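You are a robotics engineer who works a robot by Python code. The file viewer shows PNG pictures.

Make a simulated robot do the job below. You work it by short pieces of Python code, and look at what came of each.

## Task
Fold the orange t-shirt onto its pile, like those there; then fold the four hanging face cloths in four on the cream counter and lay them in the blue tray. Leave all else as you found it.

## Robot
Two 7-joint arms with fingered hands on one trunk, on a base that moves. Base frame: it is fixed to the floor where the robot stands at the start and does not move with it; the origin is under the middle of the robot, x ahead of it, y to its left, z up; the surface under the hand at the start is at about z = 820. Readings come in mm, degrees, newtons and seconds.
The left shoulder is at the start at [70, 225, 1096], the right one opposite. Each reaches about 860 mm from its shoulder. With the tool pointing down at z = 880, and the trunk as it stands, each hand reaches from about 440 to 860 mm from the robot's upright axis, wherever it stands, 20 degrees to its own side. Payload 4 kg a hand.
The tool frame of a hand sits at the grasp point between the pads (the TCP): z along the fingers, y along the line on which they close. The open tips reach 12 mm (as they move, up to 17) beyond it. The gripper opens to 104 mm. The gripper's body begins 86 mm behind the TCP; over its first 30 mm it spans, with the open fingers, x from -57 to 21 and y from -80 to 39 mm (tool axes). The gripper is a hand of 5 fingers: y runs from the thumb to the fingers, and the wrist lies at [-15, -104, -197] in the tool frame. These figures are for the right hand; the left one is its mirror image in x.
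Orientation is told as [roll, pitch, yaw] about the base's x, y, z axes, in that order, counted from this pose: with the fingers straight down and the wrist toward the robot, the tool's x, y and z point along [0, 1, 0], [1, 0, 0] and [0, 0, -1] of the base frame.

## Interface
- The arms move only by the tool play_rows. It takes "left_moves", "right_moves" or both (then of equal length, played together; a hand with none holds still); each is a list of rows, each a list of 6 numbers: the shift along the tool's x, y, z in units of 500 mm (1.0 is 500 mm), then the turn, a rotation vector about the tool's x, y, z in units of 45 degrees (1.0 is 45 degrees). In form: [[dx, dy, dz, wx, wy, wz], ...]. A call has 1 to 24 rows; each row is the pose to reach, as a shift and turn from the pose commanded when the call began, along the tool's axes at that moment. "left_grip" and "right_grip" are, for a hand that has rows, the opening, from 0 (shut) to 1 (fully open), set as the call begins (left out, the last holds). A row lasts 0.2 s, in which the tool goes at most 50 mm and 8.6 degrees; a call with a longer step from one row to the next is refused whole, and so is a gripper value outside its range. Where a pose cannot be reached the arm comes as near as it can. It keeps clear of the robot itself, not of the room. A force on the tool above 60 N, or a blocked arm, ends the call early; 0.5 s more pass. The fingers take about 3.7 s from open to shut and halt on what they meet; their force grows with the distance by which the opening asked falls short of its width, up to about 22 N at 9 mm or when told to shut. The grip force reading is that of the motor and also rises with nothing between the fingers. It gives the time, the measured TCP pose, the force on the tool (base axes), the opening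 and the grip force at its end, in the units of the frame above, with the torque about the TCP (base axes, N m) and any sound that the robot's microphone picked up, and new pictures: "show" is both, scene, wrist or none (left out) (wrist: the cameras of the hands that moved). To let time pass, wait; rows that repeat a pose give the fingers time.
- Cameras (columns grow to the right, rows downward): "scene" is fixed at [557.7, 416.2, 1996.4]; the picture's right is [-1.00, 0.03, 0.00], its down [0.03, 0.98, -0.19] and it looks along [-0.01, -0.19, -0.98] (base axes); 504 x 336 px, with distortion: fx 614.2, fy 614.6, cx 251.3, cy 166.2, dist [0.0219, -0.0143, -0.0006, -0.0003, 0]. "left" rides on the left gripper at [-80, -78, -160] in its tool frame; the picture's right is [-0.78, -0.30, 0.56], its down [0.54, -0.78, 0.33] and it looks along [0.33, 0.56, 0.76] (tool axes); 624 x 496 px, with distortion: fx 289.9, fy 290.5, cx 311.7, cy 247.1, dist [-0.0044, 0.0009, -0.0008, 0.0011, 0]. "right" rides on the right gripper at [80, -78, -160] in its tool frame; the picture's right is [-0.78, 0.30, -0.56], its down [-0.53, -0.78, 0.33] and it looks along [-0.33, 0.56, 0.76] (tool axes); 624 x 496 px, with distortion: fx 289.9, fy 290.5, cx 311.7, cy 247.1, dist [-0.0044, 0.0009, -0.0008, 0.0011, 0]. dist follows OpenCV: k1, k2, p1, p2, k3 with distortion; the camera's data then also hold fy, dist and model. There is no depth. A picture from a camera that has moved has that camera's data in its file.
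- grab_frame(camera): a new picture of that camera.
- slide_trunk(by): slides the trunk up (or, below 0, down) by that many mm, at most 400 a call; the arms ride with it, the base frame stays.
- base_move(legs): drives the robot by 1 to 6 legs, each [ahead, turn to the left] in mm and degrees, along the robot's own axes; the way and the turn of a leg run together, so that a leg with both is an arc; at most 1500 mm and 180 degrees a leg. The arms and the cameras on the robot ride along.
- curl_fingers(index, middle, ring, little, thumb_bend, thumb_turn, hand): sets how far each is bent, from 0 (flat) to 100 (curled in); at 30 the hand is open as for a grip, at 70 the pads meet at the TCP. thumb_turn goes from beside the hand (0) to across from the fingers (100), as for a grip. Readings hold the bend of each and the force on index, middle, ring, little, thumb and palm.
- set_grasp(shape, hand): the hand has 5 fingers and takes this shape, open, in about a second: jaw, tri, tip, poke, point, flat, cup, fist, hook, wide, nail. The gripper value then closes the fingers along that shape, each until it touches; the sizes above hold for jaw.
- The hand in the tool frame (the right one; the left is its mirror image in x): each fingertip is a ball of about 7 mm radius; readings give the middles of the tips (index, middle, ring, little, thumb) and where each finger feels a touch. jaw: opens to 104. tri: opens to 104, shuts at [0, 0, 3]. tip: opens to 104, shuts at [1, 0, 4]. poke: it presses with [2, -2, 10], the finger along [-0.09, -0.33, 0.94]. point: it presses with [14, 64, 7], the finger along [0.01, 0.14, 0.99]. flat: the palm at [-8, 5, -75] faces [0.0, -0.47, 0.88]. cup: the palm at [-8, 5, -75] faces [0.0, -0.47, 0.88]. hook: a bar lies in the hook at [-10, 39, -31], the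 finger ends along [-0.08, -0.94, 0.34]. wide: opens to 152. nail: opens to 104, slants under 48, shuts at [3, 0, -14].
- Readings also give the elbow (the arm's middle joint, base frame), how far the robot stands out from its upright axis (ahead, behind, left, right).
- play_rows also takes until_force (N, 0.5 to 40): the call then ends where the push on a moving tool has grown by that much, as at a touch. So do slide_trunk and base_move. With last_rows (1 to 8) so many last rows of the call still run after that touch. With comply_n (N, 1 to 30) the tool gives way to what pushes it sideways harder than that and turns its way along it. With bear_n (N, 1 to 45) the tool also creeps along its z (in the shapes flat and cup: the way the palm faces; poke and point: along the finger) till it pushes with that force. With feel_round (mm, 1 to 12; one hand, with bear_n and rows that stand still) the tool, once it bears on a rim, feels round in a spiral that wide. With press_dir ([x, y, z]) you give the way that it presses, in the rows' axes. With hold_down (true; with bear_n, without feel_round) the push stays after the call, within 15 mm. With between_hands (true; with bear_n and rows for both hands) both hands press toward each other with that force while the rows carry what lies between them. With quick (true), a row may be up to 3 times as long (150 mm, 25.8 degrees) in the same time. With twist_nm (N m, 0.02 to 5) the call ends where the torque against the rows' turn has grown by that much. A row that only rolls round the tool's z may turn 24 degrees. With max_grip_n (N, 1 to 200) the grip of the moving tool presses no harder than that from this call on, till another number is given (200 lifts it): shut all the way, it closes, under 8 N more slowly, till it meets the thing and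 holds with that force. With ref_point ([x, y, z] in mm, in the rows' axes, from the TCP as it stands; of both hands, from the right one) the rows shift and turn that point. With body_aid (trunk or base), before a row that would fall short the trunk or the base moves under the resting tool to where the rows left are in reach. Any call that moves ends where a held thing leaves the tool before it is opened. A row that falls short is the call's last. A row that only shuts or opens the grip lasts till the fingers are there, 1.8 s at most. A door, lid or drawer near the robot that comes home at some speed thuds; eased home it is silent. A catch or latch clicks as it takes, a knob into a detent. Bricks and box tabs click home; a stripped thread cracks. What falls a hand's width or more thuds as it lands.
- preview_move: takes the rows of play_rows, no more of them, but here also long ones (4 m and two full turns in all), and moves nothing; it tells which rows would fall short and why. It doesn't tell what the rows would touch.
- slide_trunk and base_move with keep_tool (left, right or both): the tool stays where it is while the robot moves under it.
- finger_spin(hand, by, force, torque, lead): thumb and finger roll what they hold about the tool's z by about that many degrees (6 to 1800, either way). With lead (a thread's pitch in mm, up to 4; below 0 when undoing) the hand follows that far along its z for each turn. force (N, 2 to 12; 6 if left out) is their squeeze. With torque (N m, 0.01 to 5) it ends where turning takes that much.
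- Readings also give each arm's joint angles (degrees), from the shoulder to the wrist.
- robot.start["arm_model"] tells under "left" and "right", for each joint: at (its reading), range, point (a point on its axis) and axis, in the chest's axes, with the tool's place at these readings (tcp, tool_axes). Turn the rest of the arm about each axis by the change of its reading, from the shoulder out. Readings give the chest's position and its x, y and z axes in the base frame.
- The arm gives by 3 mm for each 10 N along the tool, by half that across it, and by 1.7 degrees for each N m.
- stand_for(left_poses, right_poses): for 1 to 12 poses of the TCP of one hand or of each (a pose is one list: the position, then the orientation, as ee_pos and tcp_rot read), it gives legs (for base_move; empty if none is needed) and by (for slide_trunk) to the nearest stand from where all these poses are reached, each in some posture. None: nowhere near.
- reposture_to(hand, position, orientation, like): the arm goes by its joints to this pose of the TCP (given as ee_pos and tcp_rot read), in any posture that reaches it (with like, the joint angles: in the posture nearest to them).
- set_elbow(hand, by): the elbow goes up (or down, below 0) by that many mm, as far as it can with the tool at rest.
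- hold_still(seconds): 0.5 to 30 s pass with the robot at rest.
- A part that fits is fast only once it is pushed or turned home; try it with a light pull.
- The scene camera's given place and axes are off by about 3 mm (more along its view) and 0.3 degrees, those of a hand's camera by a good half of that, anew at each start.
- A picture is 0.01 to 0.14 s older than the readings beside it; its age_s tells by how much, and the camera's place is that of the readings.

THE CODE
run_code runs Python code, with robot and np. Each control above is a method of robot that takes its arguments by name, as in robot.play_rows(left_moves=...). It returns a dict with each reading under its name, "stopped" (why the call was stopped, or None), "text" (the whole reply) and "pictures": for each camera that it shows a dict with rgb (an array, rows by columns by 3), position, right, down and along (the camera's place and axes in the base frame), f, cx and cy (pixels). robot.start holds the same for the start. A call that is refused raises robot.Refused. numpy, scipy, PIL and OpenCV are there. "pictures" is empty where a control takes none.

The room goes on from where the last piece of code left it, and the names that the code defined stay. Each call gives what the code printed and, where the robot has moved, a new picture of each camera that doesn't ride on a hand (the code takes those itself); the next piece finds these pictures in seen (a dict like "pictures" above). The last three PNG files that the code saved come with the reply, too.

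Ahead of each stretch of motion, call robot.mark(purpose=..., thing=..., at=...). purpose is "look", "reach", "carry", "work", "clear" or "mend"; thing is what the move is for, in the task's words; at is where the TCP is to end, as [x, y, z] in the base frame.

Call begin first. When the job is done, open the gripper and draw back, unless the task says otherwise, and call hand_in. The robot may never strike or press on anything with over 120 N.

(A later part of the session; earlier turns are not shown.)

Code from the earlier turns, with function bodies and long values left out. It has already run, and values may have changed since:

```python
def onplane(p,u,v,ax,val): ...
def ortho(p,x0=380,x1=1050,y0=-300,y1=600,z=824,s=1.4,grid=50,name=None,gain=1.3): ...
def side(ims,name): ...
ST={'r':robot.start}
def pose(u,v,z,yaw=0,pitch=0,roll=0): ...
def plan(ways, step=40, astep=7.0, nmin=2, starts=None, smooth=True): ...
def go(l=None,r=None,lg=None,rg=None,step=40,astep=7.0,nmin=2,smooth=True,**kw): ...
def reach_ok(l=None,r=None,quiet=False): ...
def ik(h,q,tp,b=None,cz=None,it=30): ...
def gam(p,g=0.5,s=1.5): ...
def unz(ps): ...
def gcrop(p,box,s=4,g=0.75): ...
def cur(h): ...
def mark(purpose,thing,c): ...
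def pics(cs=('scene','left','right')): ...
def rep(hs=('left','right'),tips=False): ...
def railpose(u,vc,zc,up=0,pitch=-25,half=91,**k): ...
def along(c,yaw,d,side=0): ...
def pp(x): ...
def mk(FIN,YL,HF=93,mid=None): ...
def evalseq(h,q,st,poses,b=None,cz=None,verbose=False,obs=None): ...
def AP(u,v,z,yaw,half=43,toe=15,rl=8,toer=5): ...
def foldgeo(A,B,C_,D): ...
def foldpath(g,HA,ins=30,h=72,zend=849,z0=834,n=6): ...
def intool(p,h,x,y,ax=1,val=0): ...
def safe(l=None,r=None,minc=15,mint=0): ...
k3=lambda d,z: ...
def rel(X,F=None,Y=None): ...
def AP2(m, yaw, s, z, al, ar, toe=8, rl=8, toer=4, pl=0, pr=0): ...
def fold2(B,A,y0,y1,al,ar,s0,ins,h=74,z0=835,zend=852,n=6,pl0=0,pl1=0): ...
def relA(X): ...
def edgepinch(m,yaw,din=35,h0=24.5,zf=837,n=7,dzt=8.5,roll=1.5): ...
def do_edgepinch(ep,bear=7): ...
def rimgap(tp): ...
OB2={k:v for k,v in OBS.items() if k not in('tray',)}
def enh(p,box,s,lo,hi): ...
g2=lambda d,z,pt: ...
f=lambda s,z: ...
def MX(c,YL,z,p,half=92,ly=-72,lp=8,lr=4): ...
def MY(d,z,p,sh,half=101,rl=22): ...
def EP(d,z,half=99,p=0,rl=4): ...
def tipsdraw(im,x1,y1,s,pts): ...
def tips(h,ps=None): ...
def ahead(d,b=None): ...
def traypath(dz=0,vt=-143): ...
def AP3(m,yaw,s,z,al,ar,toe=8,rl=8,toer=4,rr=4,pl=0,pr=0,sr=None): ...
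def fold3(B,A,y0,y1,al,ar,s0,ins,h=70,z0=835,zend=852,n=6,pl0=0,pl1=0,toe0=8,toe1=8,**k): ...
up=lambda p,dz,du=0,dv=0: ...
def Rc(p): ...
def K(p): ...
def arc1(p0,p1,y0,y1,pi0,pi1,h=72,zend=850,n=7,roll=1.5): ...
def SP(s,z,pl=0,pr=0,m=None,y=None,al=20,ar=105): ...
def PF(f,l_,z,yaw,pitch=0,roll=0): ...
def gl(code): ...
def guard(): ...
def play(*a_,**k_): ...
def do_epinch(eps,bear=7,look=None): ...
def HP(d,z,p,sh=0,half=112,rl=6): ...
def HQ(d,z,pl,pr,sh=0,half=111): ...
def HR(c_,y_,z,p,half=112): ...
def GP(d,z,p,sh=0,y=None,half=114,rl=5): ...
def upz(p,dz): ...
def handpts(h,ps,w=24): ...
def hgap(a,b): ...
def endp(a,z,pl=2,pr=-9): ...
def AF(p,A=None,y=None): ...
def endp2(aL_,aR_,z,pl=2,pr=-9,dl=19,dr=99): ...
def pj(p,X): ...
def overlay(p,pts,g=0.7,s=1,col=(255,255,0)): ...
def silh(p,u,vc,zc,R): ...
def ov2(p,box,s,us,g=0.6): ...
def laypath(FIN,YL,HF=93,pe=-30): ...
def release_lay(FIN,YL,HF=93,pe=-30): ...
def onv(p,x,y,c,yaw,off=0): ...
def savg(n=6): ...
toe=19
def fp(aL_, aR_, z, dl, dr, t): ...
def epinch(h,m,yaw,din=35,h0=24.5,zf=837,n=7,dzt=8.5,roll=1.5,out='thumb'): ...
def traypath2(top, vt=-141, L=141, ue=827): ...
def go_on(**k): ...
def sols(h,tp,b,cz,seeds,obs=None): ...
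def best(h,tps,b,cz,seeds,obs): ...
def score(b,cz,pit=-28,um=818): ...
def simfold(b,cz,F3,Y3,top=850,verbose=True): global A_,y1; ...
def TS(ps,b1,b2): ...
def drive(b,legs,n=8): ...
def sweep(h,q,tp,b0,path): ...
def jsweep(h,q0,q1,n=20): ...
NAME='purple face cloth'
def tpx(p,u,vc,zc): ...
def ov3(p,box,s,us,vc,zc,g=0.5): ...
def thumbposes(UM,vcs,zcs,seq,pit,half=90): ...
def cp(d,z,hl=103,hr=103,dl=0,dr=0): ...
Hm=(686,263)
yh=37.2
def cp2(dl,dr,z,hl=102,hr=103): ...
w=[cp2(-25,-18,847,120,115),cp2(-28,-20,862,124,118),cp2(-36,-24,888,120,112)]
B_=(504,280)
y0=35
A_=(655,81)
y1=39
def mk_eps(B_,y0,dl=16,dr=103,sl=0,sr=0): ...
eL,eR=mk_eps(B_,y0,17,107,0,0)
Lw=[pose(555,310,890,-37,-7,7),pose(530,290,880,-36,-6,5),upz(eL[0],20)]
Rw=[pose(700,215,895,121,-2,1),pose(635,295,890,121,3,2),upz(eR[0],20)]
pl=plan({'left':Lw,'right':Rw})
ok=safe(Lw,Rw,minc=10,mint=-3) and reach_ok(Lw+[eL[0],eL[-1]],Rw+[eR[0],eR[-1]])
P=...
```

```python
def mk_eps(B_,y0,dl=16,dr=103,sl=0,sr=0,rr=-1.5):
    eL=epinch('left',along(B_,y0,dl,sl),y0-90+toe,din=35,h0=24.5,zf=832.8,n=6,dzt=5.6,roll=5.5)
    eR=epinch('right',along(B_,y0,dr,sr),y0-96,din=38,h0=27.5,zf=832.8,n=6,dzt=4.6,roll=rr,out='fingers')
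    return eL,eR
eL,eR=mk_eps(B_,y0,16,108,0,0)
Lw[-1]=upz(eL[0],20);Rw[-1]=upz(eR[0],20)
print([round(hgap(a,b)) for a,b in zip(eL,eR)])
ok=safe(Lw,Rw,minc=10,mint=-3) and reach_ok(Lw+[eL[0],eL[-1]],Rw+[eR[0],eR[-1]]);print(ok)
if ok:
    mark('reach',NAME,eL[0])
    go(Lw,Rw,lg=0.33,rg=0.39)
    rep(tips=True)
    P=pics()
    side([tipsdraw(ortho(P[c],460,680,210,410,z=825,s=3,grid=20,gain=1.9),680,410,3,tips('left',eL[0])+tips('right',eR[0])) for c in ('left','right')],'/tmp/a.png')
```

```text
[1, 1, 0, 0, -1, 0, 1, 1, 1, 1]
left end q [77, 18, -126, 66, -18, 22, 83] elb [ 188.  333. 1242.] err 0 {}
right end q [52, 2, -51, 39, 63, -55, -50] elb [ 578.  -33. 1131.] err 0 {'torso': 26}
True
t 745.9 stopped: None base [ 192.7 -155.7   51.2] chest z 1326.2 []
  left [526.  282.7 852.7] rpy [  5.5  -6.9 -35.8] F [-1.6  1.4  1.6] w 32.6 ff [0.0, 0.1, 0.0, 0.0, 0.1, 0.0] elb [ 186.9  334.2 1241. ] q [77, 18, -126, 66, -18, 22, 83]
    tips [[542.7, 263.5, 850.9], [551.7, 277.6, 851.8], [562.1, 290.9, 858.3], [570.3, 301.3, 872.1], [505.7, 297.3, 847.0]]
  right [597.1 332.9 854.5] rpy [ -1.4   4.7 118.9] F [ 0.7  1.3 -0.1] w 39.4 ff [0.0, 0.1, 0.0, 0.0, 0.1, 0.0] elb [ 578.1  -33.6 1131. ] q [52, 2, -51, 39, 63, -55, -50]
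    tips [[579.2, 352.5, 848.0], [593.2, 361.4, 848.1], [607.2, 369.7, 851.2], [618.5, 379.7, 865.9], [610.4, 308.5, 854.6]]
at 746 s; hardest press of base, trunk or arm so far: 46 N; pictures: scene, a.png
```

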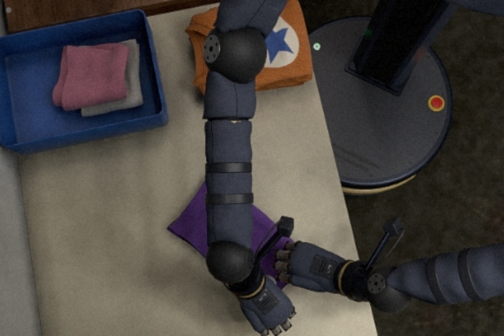

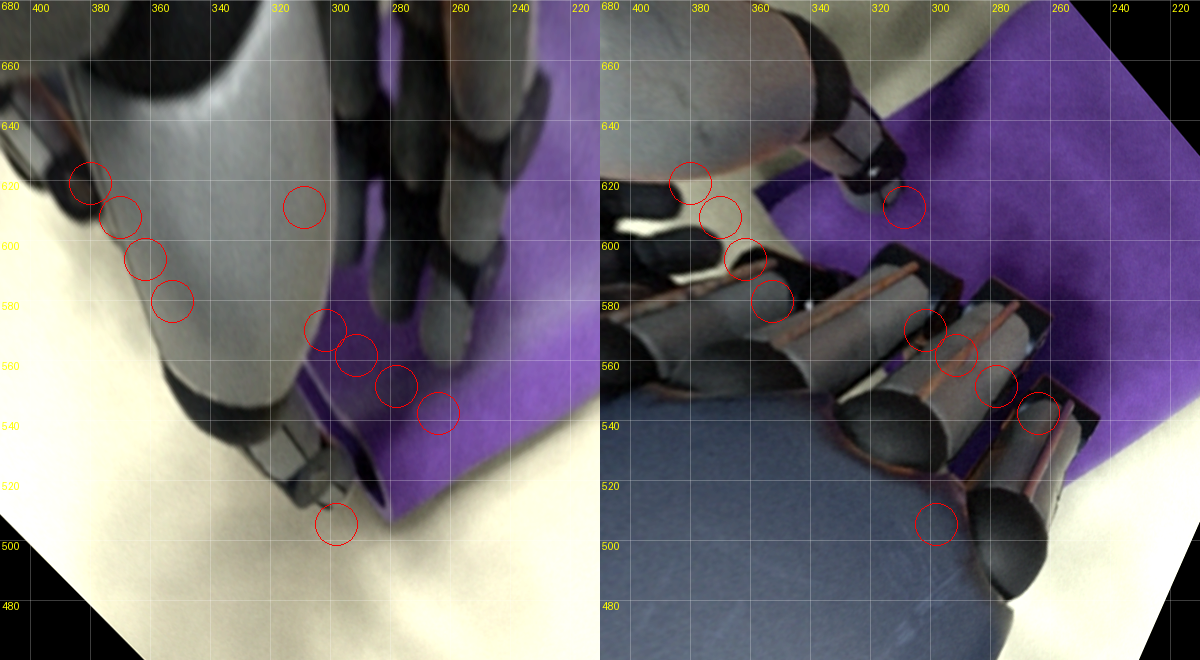

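```python
eL,eR=mk_eps(B_,y0,18,108,-2,-4)
mark('work',NAME,eL[-1])
do_epinch({'left':eL,'right':eR})
pL=cur('left')[0];pR=cur('right')[0];print(AF(pL),AF(pR))
dl,dr=AF(pL)[0],AF(pR)[0];a0=(AF(pL)[1],AF(pR)[1])
def fp(aL_,aR_,z,dl,dr,t):
    yy=y0+(y1-y0)*t
    return pose(*along(A_,y1,dl,aL_),z,yy-90+toe+2*t,-17+19*t,5.5),pose(*along(A_,y1,dr,aR_),z,yy+84,13-22*t,0)
w0=fp(a0[0]-16,a0[1]-16,864,dl,dr,0.08)
go(*w0,step=18)
rep(tips=True)
P=pics(('left','right'))
side([gcrop(P['left'],(200,200,420,420),3,0.55),gcrop(P['right'],(180,200,400,420),3,0.55)],'/tmp/a.png')
```

```text
t 748.3 stopped: None base [ 192.6 -155.8   51.2] chest z 1326.4 []
  left [528.1 282.5 835.1] rpy [  5.8  -6.2 -35.9] F [-3.2  3.2  7.8] w 35.0 ff [0.0, 0.0, 0.0, 0.1, 5.8, 0.1] elb [ 194.1  325.4 1226. ] q [74, 16, -125, 62, -18, 22, 82]
    tips [[545.3, 264.1, 833.5], [554.5, 276.5, 835.0], [564.3, 290.6, 840.5], [572.6, 300.9, 854.4], [507.8, 297.2, 829.7]]
  right [599.  329.5 833.5] rpy [ -1.4   4.6 118.9] F [-0.2  1.6  6.3] w 40.8 ff [2.2, 0.0, 0.0, 0.1, 0.0, 0.0] elb [ 569.5  -26.5 1131. ] q [52, 0, -50, 33, 65, -53, -55]
    tips [[581.0, 349.1, 827.1], [595.1, 358.0, 827.2], [609.1, 366.3, 830.2], [620.4, 376.3, 845.0], [612.8, 303.9, 832.5]]
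t 750.6 stopped: None base [ 192.7 -155.7   51.2] chest z 1326.2 []
  left [540.3 274.7 837. ] rpy [  5.5 -19.3 -36. ] F [-0.4  2.2  4.6] w 0.0 ff [0.1, 0.0, 0.0, 0.0, 1.6, 0.0] elb [ 163.2  316.  1176. ] q [63, 20, -109, 56, -14, 31, 67]
    tips [[541.1, 264.9, 833.9], [552.3, 284.2, 834.9], [557.1, 296.7, 839.1], [561.1, 309.7, 852.8], [533.8, 281.3, 829.3]]
  right [608.8 314.  832.2] rpy [ -1.6  15.7 119.2] F [0.  3.  5.8] w 0.0 ff [0.0, 0.1, 0.1, 0.1, 0.0, 0.0] elb [ 560.    -4.9 1150. ] q [56, -3, -55, 27, 59, -58, -50]
    tips [[602.3, 310.8, 828.2], [618.3, 320.9, 827.6], [632.3, 327.8, 833.1], [642.7, 339.2, 844.5], [616.8, 300.6, 832.4]]
(np.float64(32.7), np.float64(222.7)) (np.float64(110.7), np.float64(210.2))
t 751.8 stopped: None base [ 192.7 -155.7   51.2] chest z 1326.2 []
  left [550.3 261.2 861.2] rpy [  5.5 -15.5 -36. ] F [ 0.1  1.5 -1.9] w 0.0 ff [0.0, 0.0, 0.0, 0.0, 0.0, 0.1] elb [ 175.1  327.6 1210. ] q [70, 19, -116, 64, -16, 24, 75]
    tips [[552.0, 251.6, 857.4], [562.3, 270.9, 858.8], [566.0, 284.2, 864.1], [572.0, 295.6, 877.2], [544.1, 267.9, 854.0]]
  right [620.6 300.3 861.1] rpy [  0.2  11.1 119.5] F [-0.1  2.8 -0.2] w 0.0 ff [0.1, 0.0, 0.1, 0.0, 0.1, 0.1] elb [ 595.1  -44.7 1134. ] q [52, 6, -52, 43, 61, -63, -46]
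    tips [[613.9, 297.3, 857.3], [627.8, 306.3, 854.6], [644.2, 314.1, 861.2], [655.2, 323.8, 872.7], [624.9, 289.6, 859.4]]
at 752 s; hardest press of base, trunk or arm so far: 46 N; pictures: scene, a.png
```

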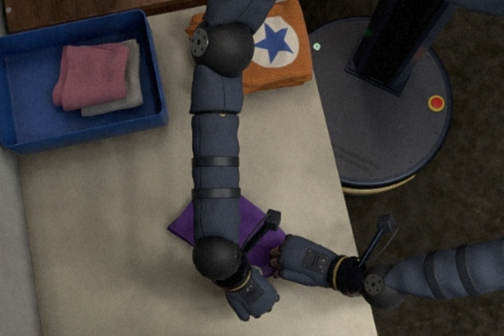

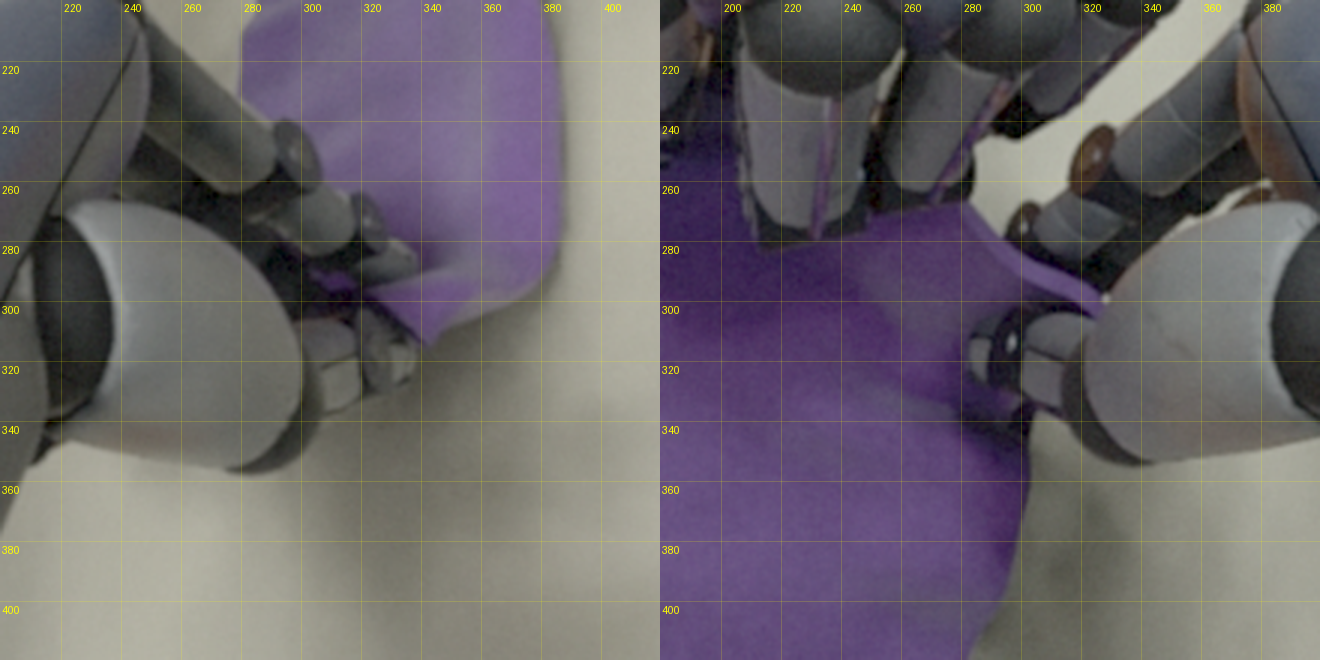

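```python
w=[fp(172,165,886,30,108,0.25),fp(128,124,898,28,106,0.5),fp(90,88,892,26,104,0.75),fp(66,66,873,25,103,0.92)]
ok=safe(*unz(w),minc=8,mint=-5);print(ok)
if ok:
    go(*unz(w),step=26)
    rep()
    P=pics()
    side([ortho(P['left'],530,810,40,290,z=828,s=2.5,grid=20,gain=1.9),ortho(savg(),530,810,40,290,z=832,s=2.5,grid=20,gain=1.6)],'/tmp/a.png')
    side([gcrop(P['left'],(200,180,460,496),2.3,0.6),gcrop(P['right'],(60,200,400,470),2.2,0.6)],'/tmp/b.png')
```

```text
left end q [87, -14, -145, 63, -16, 8, 119] elb [ 329.  231. 1295.] err 0 {'torso': 17}
right end q [37, 28, -38, 63, 82, -63, -67] elb [ 644. -181. 1099.] err 0 {}
True
t 753.8 stopped: None base [ 192.7 -155.7   51.2] chest z 1325.8 []
  left [633.3 148.4 873.1] rpy [  5.6   0.3 -30.3] F [-0.1  0.9  0.6] w 0.0 ff [0.0, 0.0, 0.1, 0.0, 0.0, 0.1] elb [ 329.8  232.  1296. ] q [88, -13, -145, 64, -16, 7, 119]
  right [693.3 196.6 873. ] rpy [ -0.   -6.9 122.3] F [-0.3  2.2 -0.2] w 0.0 ff [0.0, 0.0, 0.0, 0.0, 0.1, 0.1] elb [ 642.9 -181.7 1097. ] q [37, 28, -37, 64, 81, -63, -66]
at 754 s; hardest press of base, trunk or arm so far: 46 N; pictures: scene, a.png, b.png
```

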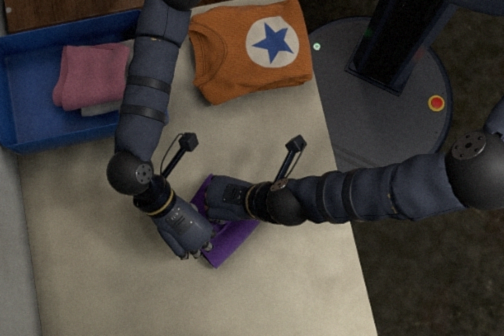

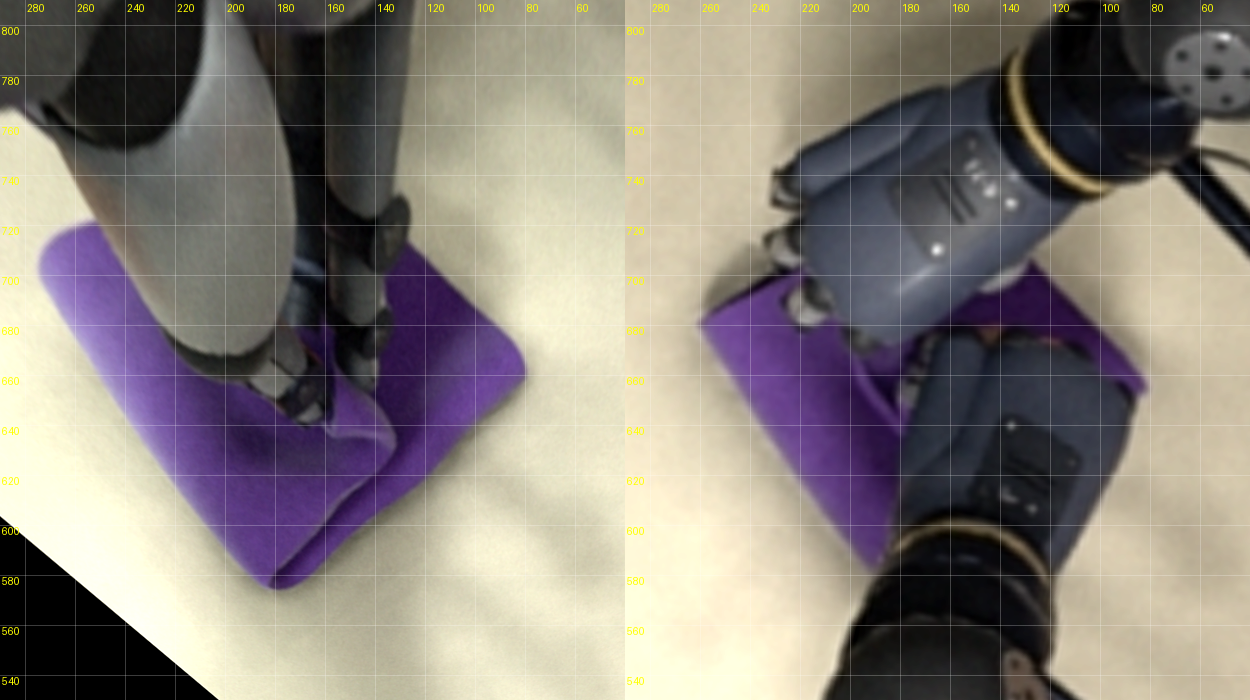

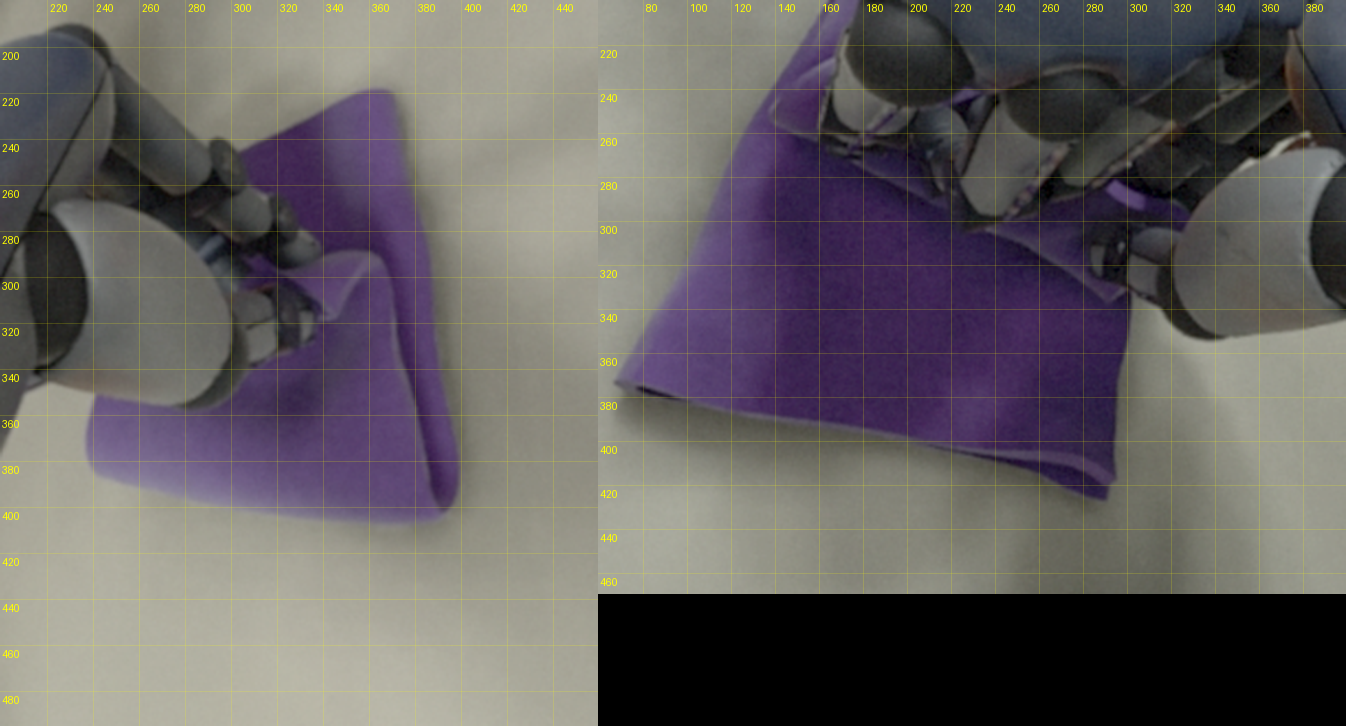

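```python
w1=[fp(50,52,861,26,104,1),fp(39,43,852,26,104,1)]
w2=[fp(16,20,851,25,105,1),fp(10,14,864,24,106,1),fp(16,16,893,22,108,1)]
ok=safe(*unz(w1+w2),minc=8,mint=-8);print(ok)
if ok:
    go(*unz(w1),step=15)
    mark('clear',NAME,w2[-1][1])
    go(*fp(34,38,851,26,105,1),lg=0.27,rg=0.27,nmin=5)
    P=pics(('left','right'));side([gcrop(P['left'],(200,180,460,496),2.3,0.6),gcrop(P['right'],(60,200,400,470),2.2,0.6)],'/tmp/b.png')
    go_on(l=[x[0] for x in w2],r=[x[1] for x in w2],step=18)
    rep()
    P=pics()
    side([ortho(P['left'],530,810,40,290,z=830,s=2.5,grid=20,gain=1.9),ortho(savg(),530,810,40,290,z=832,s=2.5,grid=20,gain=1.6)],'/tmp/a.png')
    side([gam(P['left'],0.6,1),gam(P['right'],0.6,1)],'/tmp/c.png')
```

```text
left end q [91, -16, -145, 66, -11, 6, 119] elb [ 338.  219. 1313.] err 28 {'torso': 12}
right end q [36, 33, -33, 65, 87, -67, -72] elb [ 657. -209. 1106.] err 0 {}
False
at 754 s; hardest press of base, trunk or arm so far: 46 N; pictures: none, as the robot has not moved
```

```python
print(reach_ok(*unz(w1+w2)))
pl=plan({'left':[x[0] for x in w1+w2]},step=15)['left']
print(reach_ok(pl,None))
evalseq('left',ST['r']['left_joint angles'],cur('left'),[x[0] for x in w1+w2],verbose=True)
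for q0 in ([70,-10,-110,55,-100,20,190-360+180],[62,-10,-100,55,80,-32,-17]):
    q,e,pts=ik('left',q0,cur('left'),it=80);print(np.round(q),e,np.round(pts[3]))
```

```text
True
True
   l [644. 136. 861.] (0, 2, 12, 'torso') [84, -17, -145, 58, -28, 10, 131] [ 338.  215. 1280.]
   l [651. 128. 852.] (0, 2, 8, 'torso') [82, -18, -145, 54, -28, 11, 131] [ 342.  205. 1268.]
   l [664. 109. 851.] (8, 2, 6, 'torso') [82, -20, -145, 54, -29, 10, 133] [ 346.  196. 1265.]
   l [667. 104. 864.] (11, 2, 6, 'torso') [84, -20, -145, 56, -28, 9, 133] [ 347.  198. 1278.]
   l [662. 107. 893.] (8, 2, 7, 'torso') [90, -20, -145, 61, -28, 9, 137] [ 349.  201. 1308.]
[  47.   -1.  -69.   63. -124.   51.  149.] 0.0008829136888138427 [ 234.  216. 1106.]
[  66.    1. -101.   63.   79.  -33.  -19.] 0.20850227109987454 [ 261.  263. 1186.]
at 754 s; hardest press of base, trunk or arm so far: 46 N; pictures: scene
```

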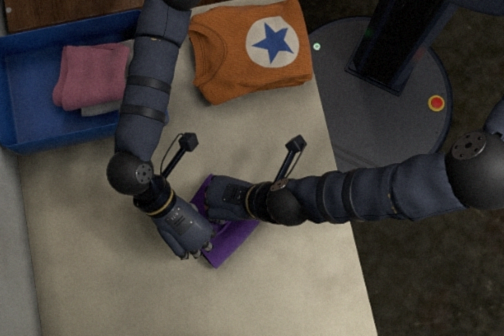

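```python
go(*unz(w1),step=15)
rep();print(cur('left')[0]-w1[-1][0][0])
if ST['ok'] and np.linalg.norm(cur('left')[0]-w1[-1][0][0])<6:
    mark('clear',NAME,w2[-1][1])
    go(*fp(34,38,851,26,105,1),lg=0.27,rg=0.27,nmin=5)
    P=pics(('left','right'));side([gcrop(P['left'],(200,180,460,496),2.3,0.6),gcrop(P['right'],(60,200,400,470),2.2,0.6)],'/tmp/b.png')
    go_on(l=[x[0] for x in w2],r=[x[1] for x in w2],step=16)
    rep()
    P=pics()
    side([ortho(P['left'],530,810,40,290,z=830,s=2.5,grid=20,gain=1.9),ortho(savg(),530,810,40,290,z=832,s=2.5,grid=20,gain=1.6)],'/tmp/a.png')
    side([gam(P['left'],0.6,1),gam(P['right'],0.6,1)],'/tmp/c.png')
```

```text
t 755.1 stopped: None base [ 192.7 -155.7   51.2] chest z 1325.9 []
  left [650.5 127.5 852.7] rpy [  5.2   2.  -29.8] F [-1.   2.1  3.6] w 0.0 ff [0.1, 0.0, 0.0, 0.0, 0.0, 0.1] elb [ 343.7  203.2 1271. ] q [83, -19, -146, 55, -23, 11, 128]
  right [708.1 181.3 853.4] rpy [ -0.1  -8.8 123.3] F [-0.4  2.   1.8] w 0.0 ff [0.0, 0.0, 0.0, 0.0, 0.0, 0.1] elb [ 641.1 -185.4 1094. ] q [36, 28, -35, 58, 85, -63, -75]
[-0.2 -0.1  0.7]
STOP stopped in row 5 (left hand): the held thing left the tool; the commanded pose is now the measured one
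t 758.9 stopped: None base [ 192.7 -155.7   51.2] chest z 1326.5 []
  left [662.5 108.1 893. ] rpy [  5.6   2.2 -30.1] F [-1.5  2.8 -0.5] w 27.2 ff [0.1, 0.1, 0.0, 0.0, 0.1, 0.0] elb [ 345.6  206.9 1296. ] q [87, -18, -139, 60, -52, 13, 155]
  right [729.3 161.2 892.6] rpy [  0.   -8.8 122.8] F [-0.4  1.6 -1.1] w 26.9 ff [0.0, 0.0, 0.0, 0.0, 0.0, 0.1] elb [ 659.  -209.9 1108. ] q [36, 33, -34, 65, 87, -66, -71]
at 759 s; hardest press of base, trunk or arm so far: 46 N; pictures: scene, b.png, a.png, c.png
```

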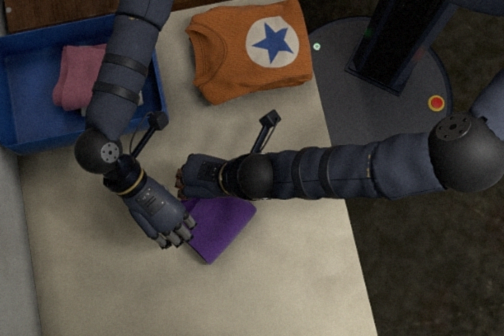

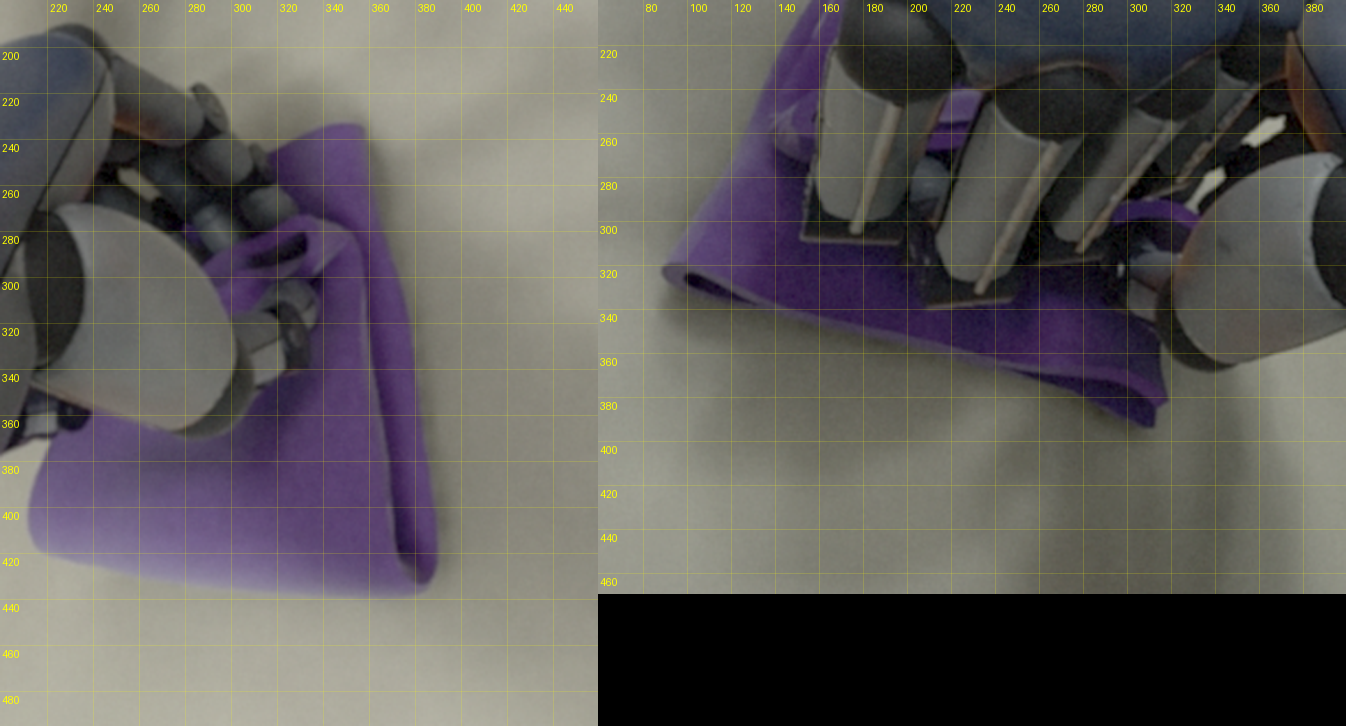

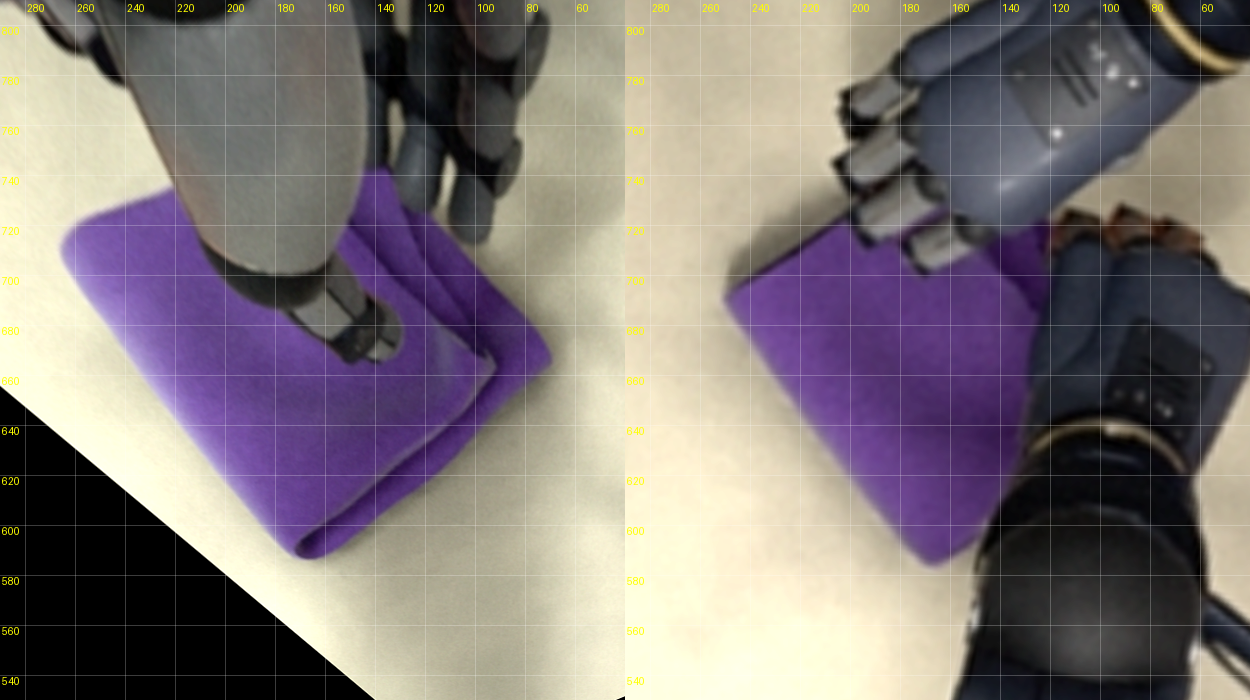

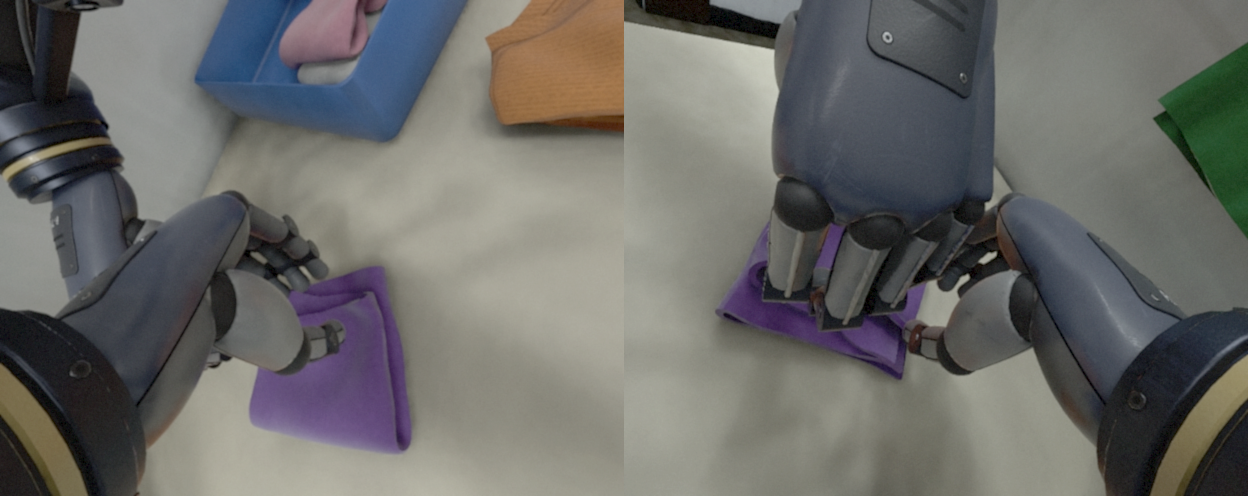

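```python
m=(617,123);ym=38
ep=epinch('right',m,ym,din=44,h0=28.5,zf=837.8,n=7,dzt=10,roll=1.5)
Lw=[pose(600,190,925,-20,-4,3),pose(530,275,960,8,-14,0),pose(500,320,1000,35,-22,-3)]
Rw=[pose(722,150,905,105,-8,2),pose(668,138,899,66,-9,2),upz(ep[0],30)]
pl=plan({'left':Lw,'right':Rw});print([round(hgap(a,b)) for a,b in zip(pl['left'],pl['right'])])
ok=safe(Lw,Rw,minc=12,mint=-3);print(ok,reach_ok(Lw,Rw))
if ok:
    mark('reach',NAME,ep[0])
    go(Lw,Rw,lg=0.31,rg=0.41)
    rep(tips=True)
    P=pics()
    ims=[tipsdraw(ortho(p_,530,810,40,290,z=826,s=2.5,grid=20,gain=g_),810,290,2.5,tips('right',ep[0])) for p_,g_ in ((P['right'],1.9),(savg(),1.6))]
    side(ims,'/tmp/a.png')
    side([gam(P['left'],0.6,1),gam(P['right'],0.6,1)],'/tmp/c.png')
```

```text
[1, 1, 17, 38, 59, 78, 96, 113, 127, 114, 102, 94, 91, 92]
left end q [102, 21, -143, 111, 1, -54, 134] elb [ 172.  347. 1378.] err 0 {'torso': 14}
right end q [-1, 12, -24, 107, -20, -64, 45] elb [ 466. -269. 1001.] err 0 {'fan': -6}
False True
at 759 s; hardest press of base, trunk or arm so far: 46 N; pictures: scene
```

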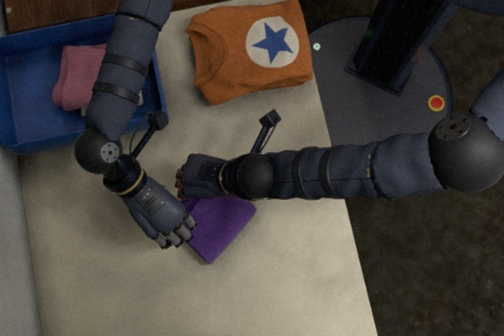

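```python
Lw=[pose(585,185,930,-20,-4,3),pose(520,280,965,8,-14,0),pose(500,320,1000,35,-22,-3)]
for Rw in ([pose(705,185,905,108,-8,2),pose(650,175,899,66,-12,0),upz(ep[0],30)],[pose(700,195,905,106,-8,0),pose(645,185,899,62,-14,-2),upz(ep[0],30)]):
    pl=plan({'left':Lw,'right':Rw});gp=[round(hgap(a,b)) for a,b in zip(pl['left'],pl['right'])];print(gp)
    ok=safe(Lw,Rw,minc=12,mint=-3) and min(gp)>-3;print(ok)
    if ok: break
if ok:
    mark('reach',NAME,ep[0])
    go(Lw,Rw,lg=0.31,rg=0.41)
    rep(tips=True)
    P=pics()
    ims=[tipsdraw(ortho(p_,530,810,40,290,z=826,s=2.5,grid=20,gain=g_),810,290,2.5,tips('right',ep[0])) for p_,g_ in ((P['right'],1.9),(savg(),1.6))]
    side(ims,'/tmp/a.png')
    side([gam(P['left'],0.6,1),gam(P['right'],0.6,1)],'/tmp/c.png')
```

```text
[5, 12, 23, 30, 41, 54, 68, 84, 101, 95, 88, 86, 89, 92]
left end q [102, 21, -143, 111, 1, -54, 134] elb [ 172.  347. 1378.] err 0 {'torso': 14}
right end q [-2, 10, -23, 107, -20, -64, 43] elb [ 457. -266. 1000.] err 0 {'fan': 16, 'torso': 34}
True
t 762.2 stopped: None base [ 192.7 -155.7   51.2] chest z 1326.2 []
  left [498.6 319.4 999.4] rpy [ -3.2 -22.3  35.1] F [-0.8  1.5 -0.6] w 30.6 ff [0.1, 0.1, 0.1, 0.1, 0.0, 0.1] elb [ 118.   365.2 1316. ] q [90, 32, -126, 112, 1, -54, 115]
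    tips [[520.9, 327.9, 1005.2], [510.8, 341.9, 1004.0], [502.2, 354.4, 1007.0], [490.0, 367.4, 1018.0], [481.4, 308.1, 987.4]]
  right [628.6 131.9 866.6] rpy [  1.5 -10.   38.2] F [-0.6  1.1  1.6] w 40.8 ff [0.0, 0.0, 0.0, 0.0, 0.0, 0.0] elb [ 469.9 -270.6 1002. ] q [-1, 12, -25, 107, -20, -65, 45]
    tips [[646.8, 154.2, 867.8], [657.0, 141.0, 867.7], [668.2, 128.6, 870.9], [677.3, 115.9, 882.5], [605.3, 113.7, 858.2]]
at 762 s; hardest press of base, trunk or arm so far: 46 N; pictures: scene, a.png, c.png
```

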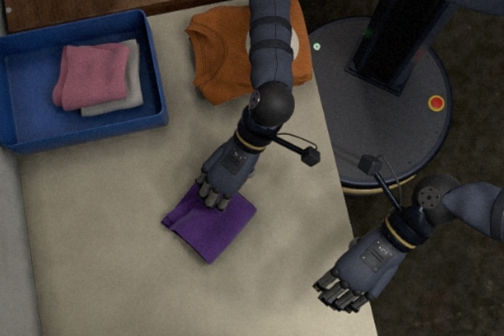

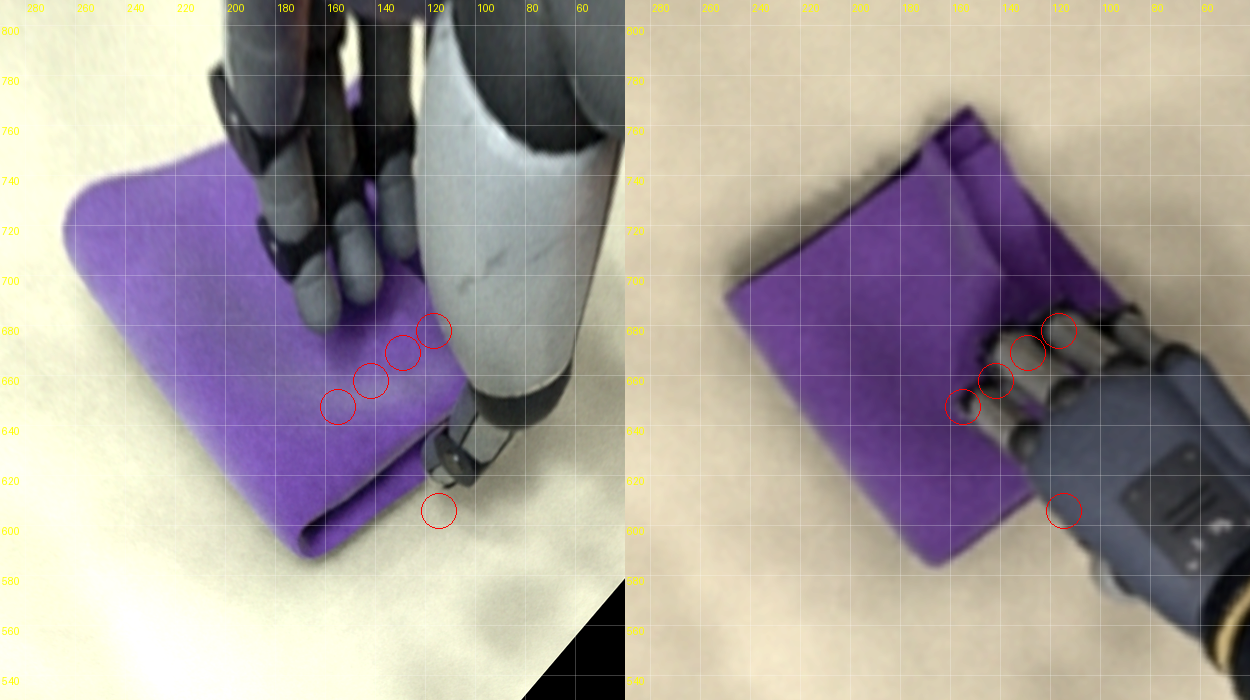

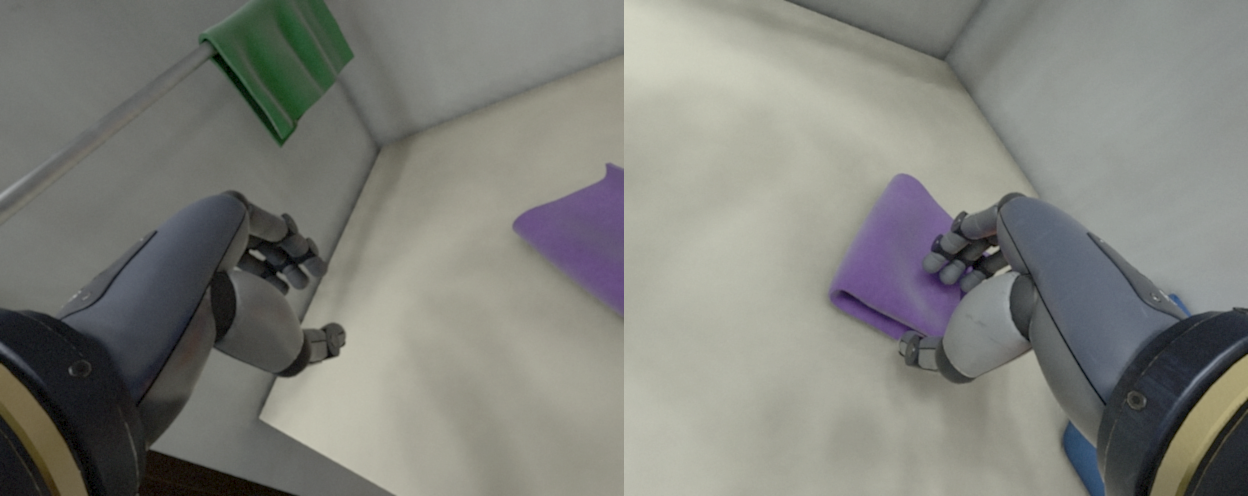

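```python
do_epinch({'right':ep})
mark('carry',NAME,traypath2(855)[-1])
p0=cur('right')[0]
go(r=pose(*along(p0,ym,12),p0[2]+42,ym,-30,1),step=18)
rep(('right',),tips=True)
P=pics(('left','right'))
side([gcrop(P['left'],(440,100,624,340),2.8,0.6),gcrop(P['right'],(160,180,420,440),2.8,0.55)],'/tmp/b.png')
```

```text
t 764.2 stopped: None base [ 192.6 -155.7   51.2] chest z 1326.3 []
  right [629.2 133.7 837.2] rpy [  1.6 -10.5  38.3] F [-1.6  1.1  5.3] w 42.8 ff [0.0, 0.0, 0.1, 0.0, 0.7, 0.0] elb [ 464.8 -270.4 1001. ] q [-1, 12, -25, 102, -22, -59, 47]
    tips [[647.4, 156.1, 838.6], [657.6, 142.8, 838.5], [668.3, 129.6, 841.9], [677.9, 117.7, 853.2], [606.0, 115.5, 828.6]]
t 766.7 stopped: None base [ 192.7 -155.7   51.2] chest z 1326.2 []
  right [642.6 142.5 838.8] rpy [  1.7 -35.9  37.6] F [-1.4  0.9  8.2] w 1.0 ff [0.0, 0.0, 0.0, 0.0, 0.1, 0.0] elb [ 406.9 -286.   999. ] q [-10, 5, -21, 93, -70, -34, 80]
    tips [[639.6, 156.9, 839.3], [657.9, 139.0, 839.5], [661.5, 123.8, 839.6], [665.1, 106.8, 849.9], [635.5, 137.0, 829.1]]
t 768.0 stopped: None base [ 192.7 -155.7   51.2] chest z 1326.1 []
  right [652.6 150.4 878.7] rpy [  0.9 -29.9  38.3] F [-1.8  0.9 -0.3] w 0.0 ff [0.0, 0.0, 0.0, 0.0, 0.0, 0.0] elb [ 462.  -287.2 1002. ] q [-4, 13, -28, 102, -45, -48, 64]
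    tips [[649.5, 164.0, 877.2], [665.4, 147.1, 877.0], [669.9, 129.8, 878.6], [675.2, 114.6, 889.9], [643.8, 144.0, 869.6]]
at 768 s; hardest press of base, trunk or arm so far: 46 N; pictures: scene, b.png
```

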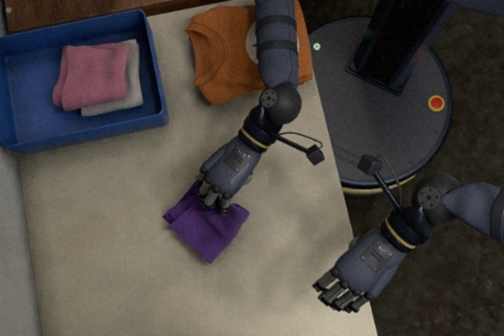

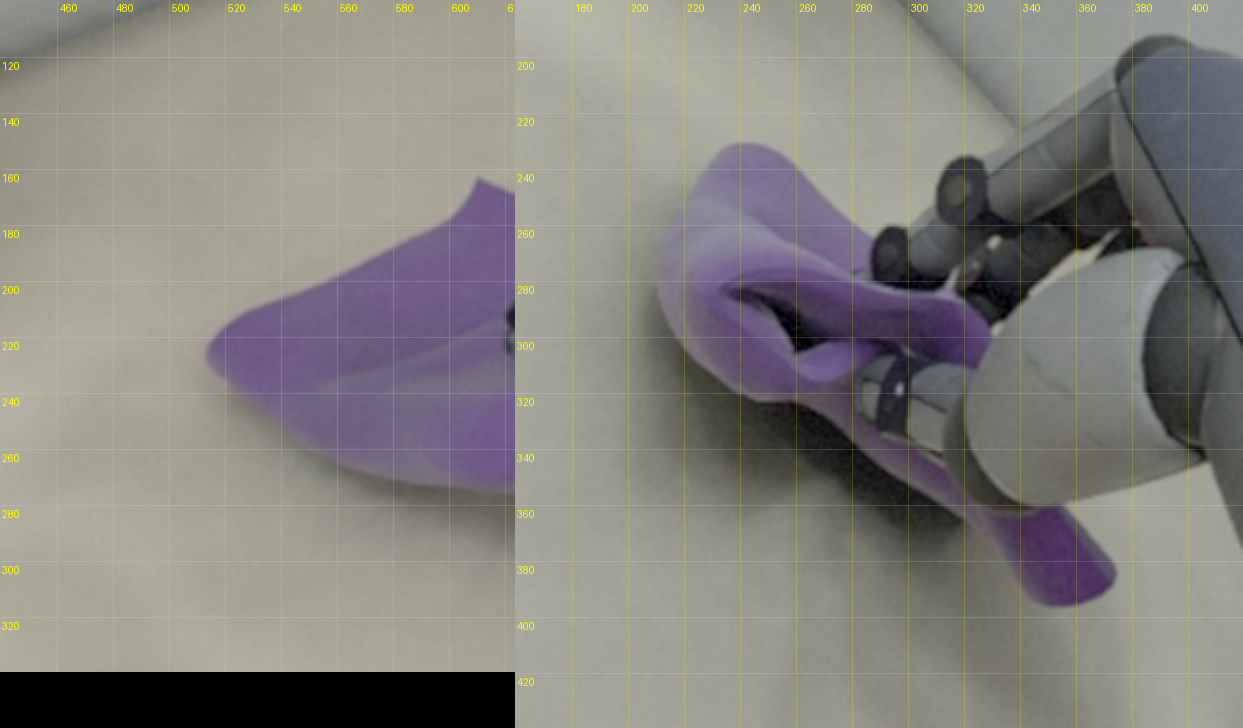

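```python
w=[pose(*along(p0,ym,40),925,ym,-30,1),pose(*along(p0,ym,85,-10),1000,30,-36,0.5)]
print(safe(None,w,minc=12,mint=-30))
go(r=w,step=25)
rep(('right',),tips=True)
P=pics(('left','right'))
side([gcrop(P['left'],(420,20,624,280),2.6,0.6),gcrop(P['right'],(140,180,440,480),2.3,0.6)],'/tmp/b.png')
```

```text
right end q [9, 10, -25, 107, -42, -61, 54] elb [ 493. -219. 1006.] err 0 {'torso': 33}
True
t 769.9 stopped: None base [ 192.7 -155.7   51.2] chest z 1326.3 []
  right [ 716.5  186.8 1000.4] rpy [  0.4 -36.   29.9] F [-0.7  0.9 -0.2] w 0.0 ff [0.0, 0.0, 0.0, 0.0, 0.1, 0.1] elb [ 508.4 -222.9 1011. ] q [10, 12, -28, 107, -41, -64, 57]
    tips [[715.5, 200.7, 999.5], [729.6, 181.1, 1000.8], [730.4, 163.8, 1000.6], [732.3, 147.5, 1011.4], [708.8, 183.0, 990.2]]
at 770 s; hardest press of base, trunk or arm so far: 46 N; pictures: scene, b.png
```

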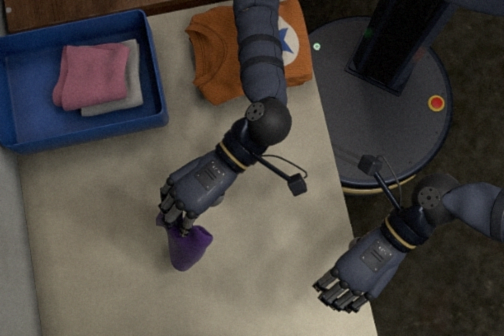

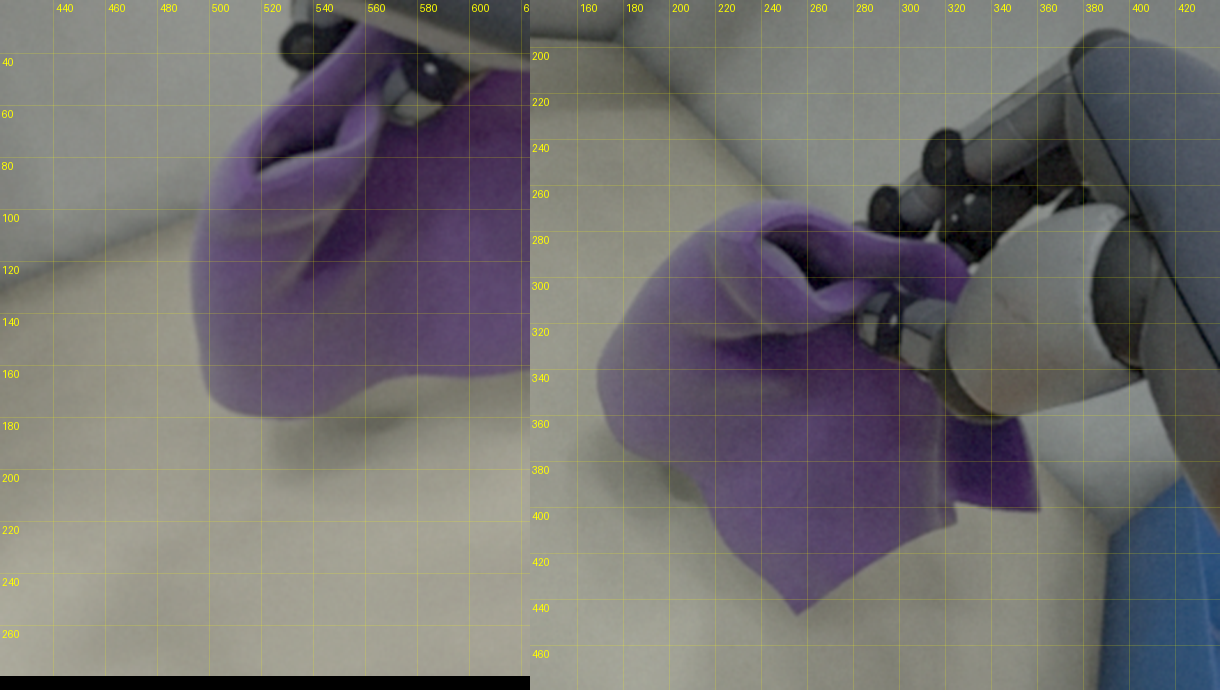

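```python
tc=cur('right')[0]
print([onv(P['right'],256,447,tc,30,o_) for o_ in (-20,0,20)],[onv(P['right'],178,372,tc,30,o_) for o_ in (-20,0,20)])
vt=-146;top=854
tp=[pose(800,40,1085,14,-36),pose(872,-130,1095,0,-42),pose(946,vt,top+152,0,-43),pose(930,vt,top+127,0,-42),pose(901,vt,top+104,0,-36),pose(869,vt,top+74,0,-26),pose(843,vt,top+45,0,-14),pose(828,vt,top+29,0,-7)]
o,Q=evalseq('right',ST['r']['right_joint angles'],cur('right'),tp,verbose=True,obs=OB2)
print([rimgap(x) for x in tp], reach_ok(None,tp))
if max(x[0] for x in o)<4:
    go(r=tp[:3],step=36)
    rep(('right',))
    P=pics();side([gcrop(savg(),(0,0,220,200),3.2,0.7),gcrop(P['right'],(140,180,440,496),2.1,0.6)],'/tmp/a.png')
```

```text
[(array([721., 139., 880.]), -43), (array([747., 134., 850.]), -61), (array([773., 129., 820.]), -79)] [(array([678., 214., 921.]), 42), (array([698., 219., 897.]), 37), (array([718., 224., 873.]), 32)]
   r [ 800.   40. 1085.] (0, 18, 41, 'torso') [6, 23, -11, 126, -32, -79, 49] [ 541. -281. 1024.]
   r [ 872. -130. 1095.] (0, 14, 58, 'fan') [-14, 32, 14, 129, -29, -71, 58] [ 519. -394. 1053.]
   r [ 946. -146. 1006.] (0, 18, 19, 'fan') [-13, 31, 14, 107, -37, -52, 70] [ 521. -384. 1048.]
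   r [ 930. -146.  981.] (0, 38, 24, 'fan') [-14, 28, 13, 106, -40, -51, 73] [ 504. -384. 1042.]
   r [ 901. -146.  958.] (0, 35, 35, 'fan') [-17, 28, 12, 109, -34, -54, 69] [ 493. -392. 1042.]
   r [ 869. -146.  928.] (0, 32, 43, 'fan') [-19, 28, 11, 112, -24, -60, 65] [ 489. -399. 1045.]
   r [ 843. -146.  899.] (0, 32, 41, 'fan') [-18, 30, 11, 112, -11, -66, 60] [ 498. -401. 1049.]
   r [ 828. -146.  883.] (0, 33, 36, 'fan') [-18, 30, 11, 111, -4, -70, 57] [ 503. -401. 1051.]
[167, 192, 120, 98, 85, 68, 53, 43] True
t 774.0 stopped: None base [ 192.7 -155.7   51.2] chest z 1326.5 []
  right [ 945.7 -146.7 1004.3] rpy [  0.  -42.7  -0.1] F [-1.1  0.9  1.4] w 0.0 ff [0.0, 0.1, 0.0, 0.0, 0.0, 0.0] elb [ 516.9 -379.7 1044. ] q [-12, 30, 15, 107, -37, -51, 69]
at 774 s; hardest press of base, trunk or arm so far: 46 N; pictures: scene, a.png
```

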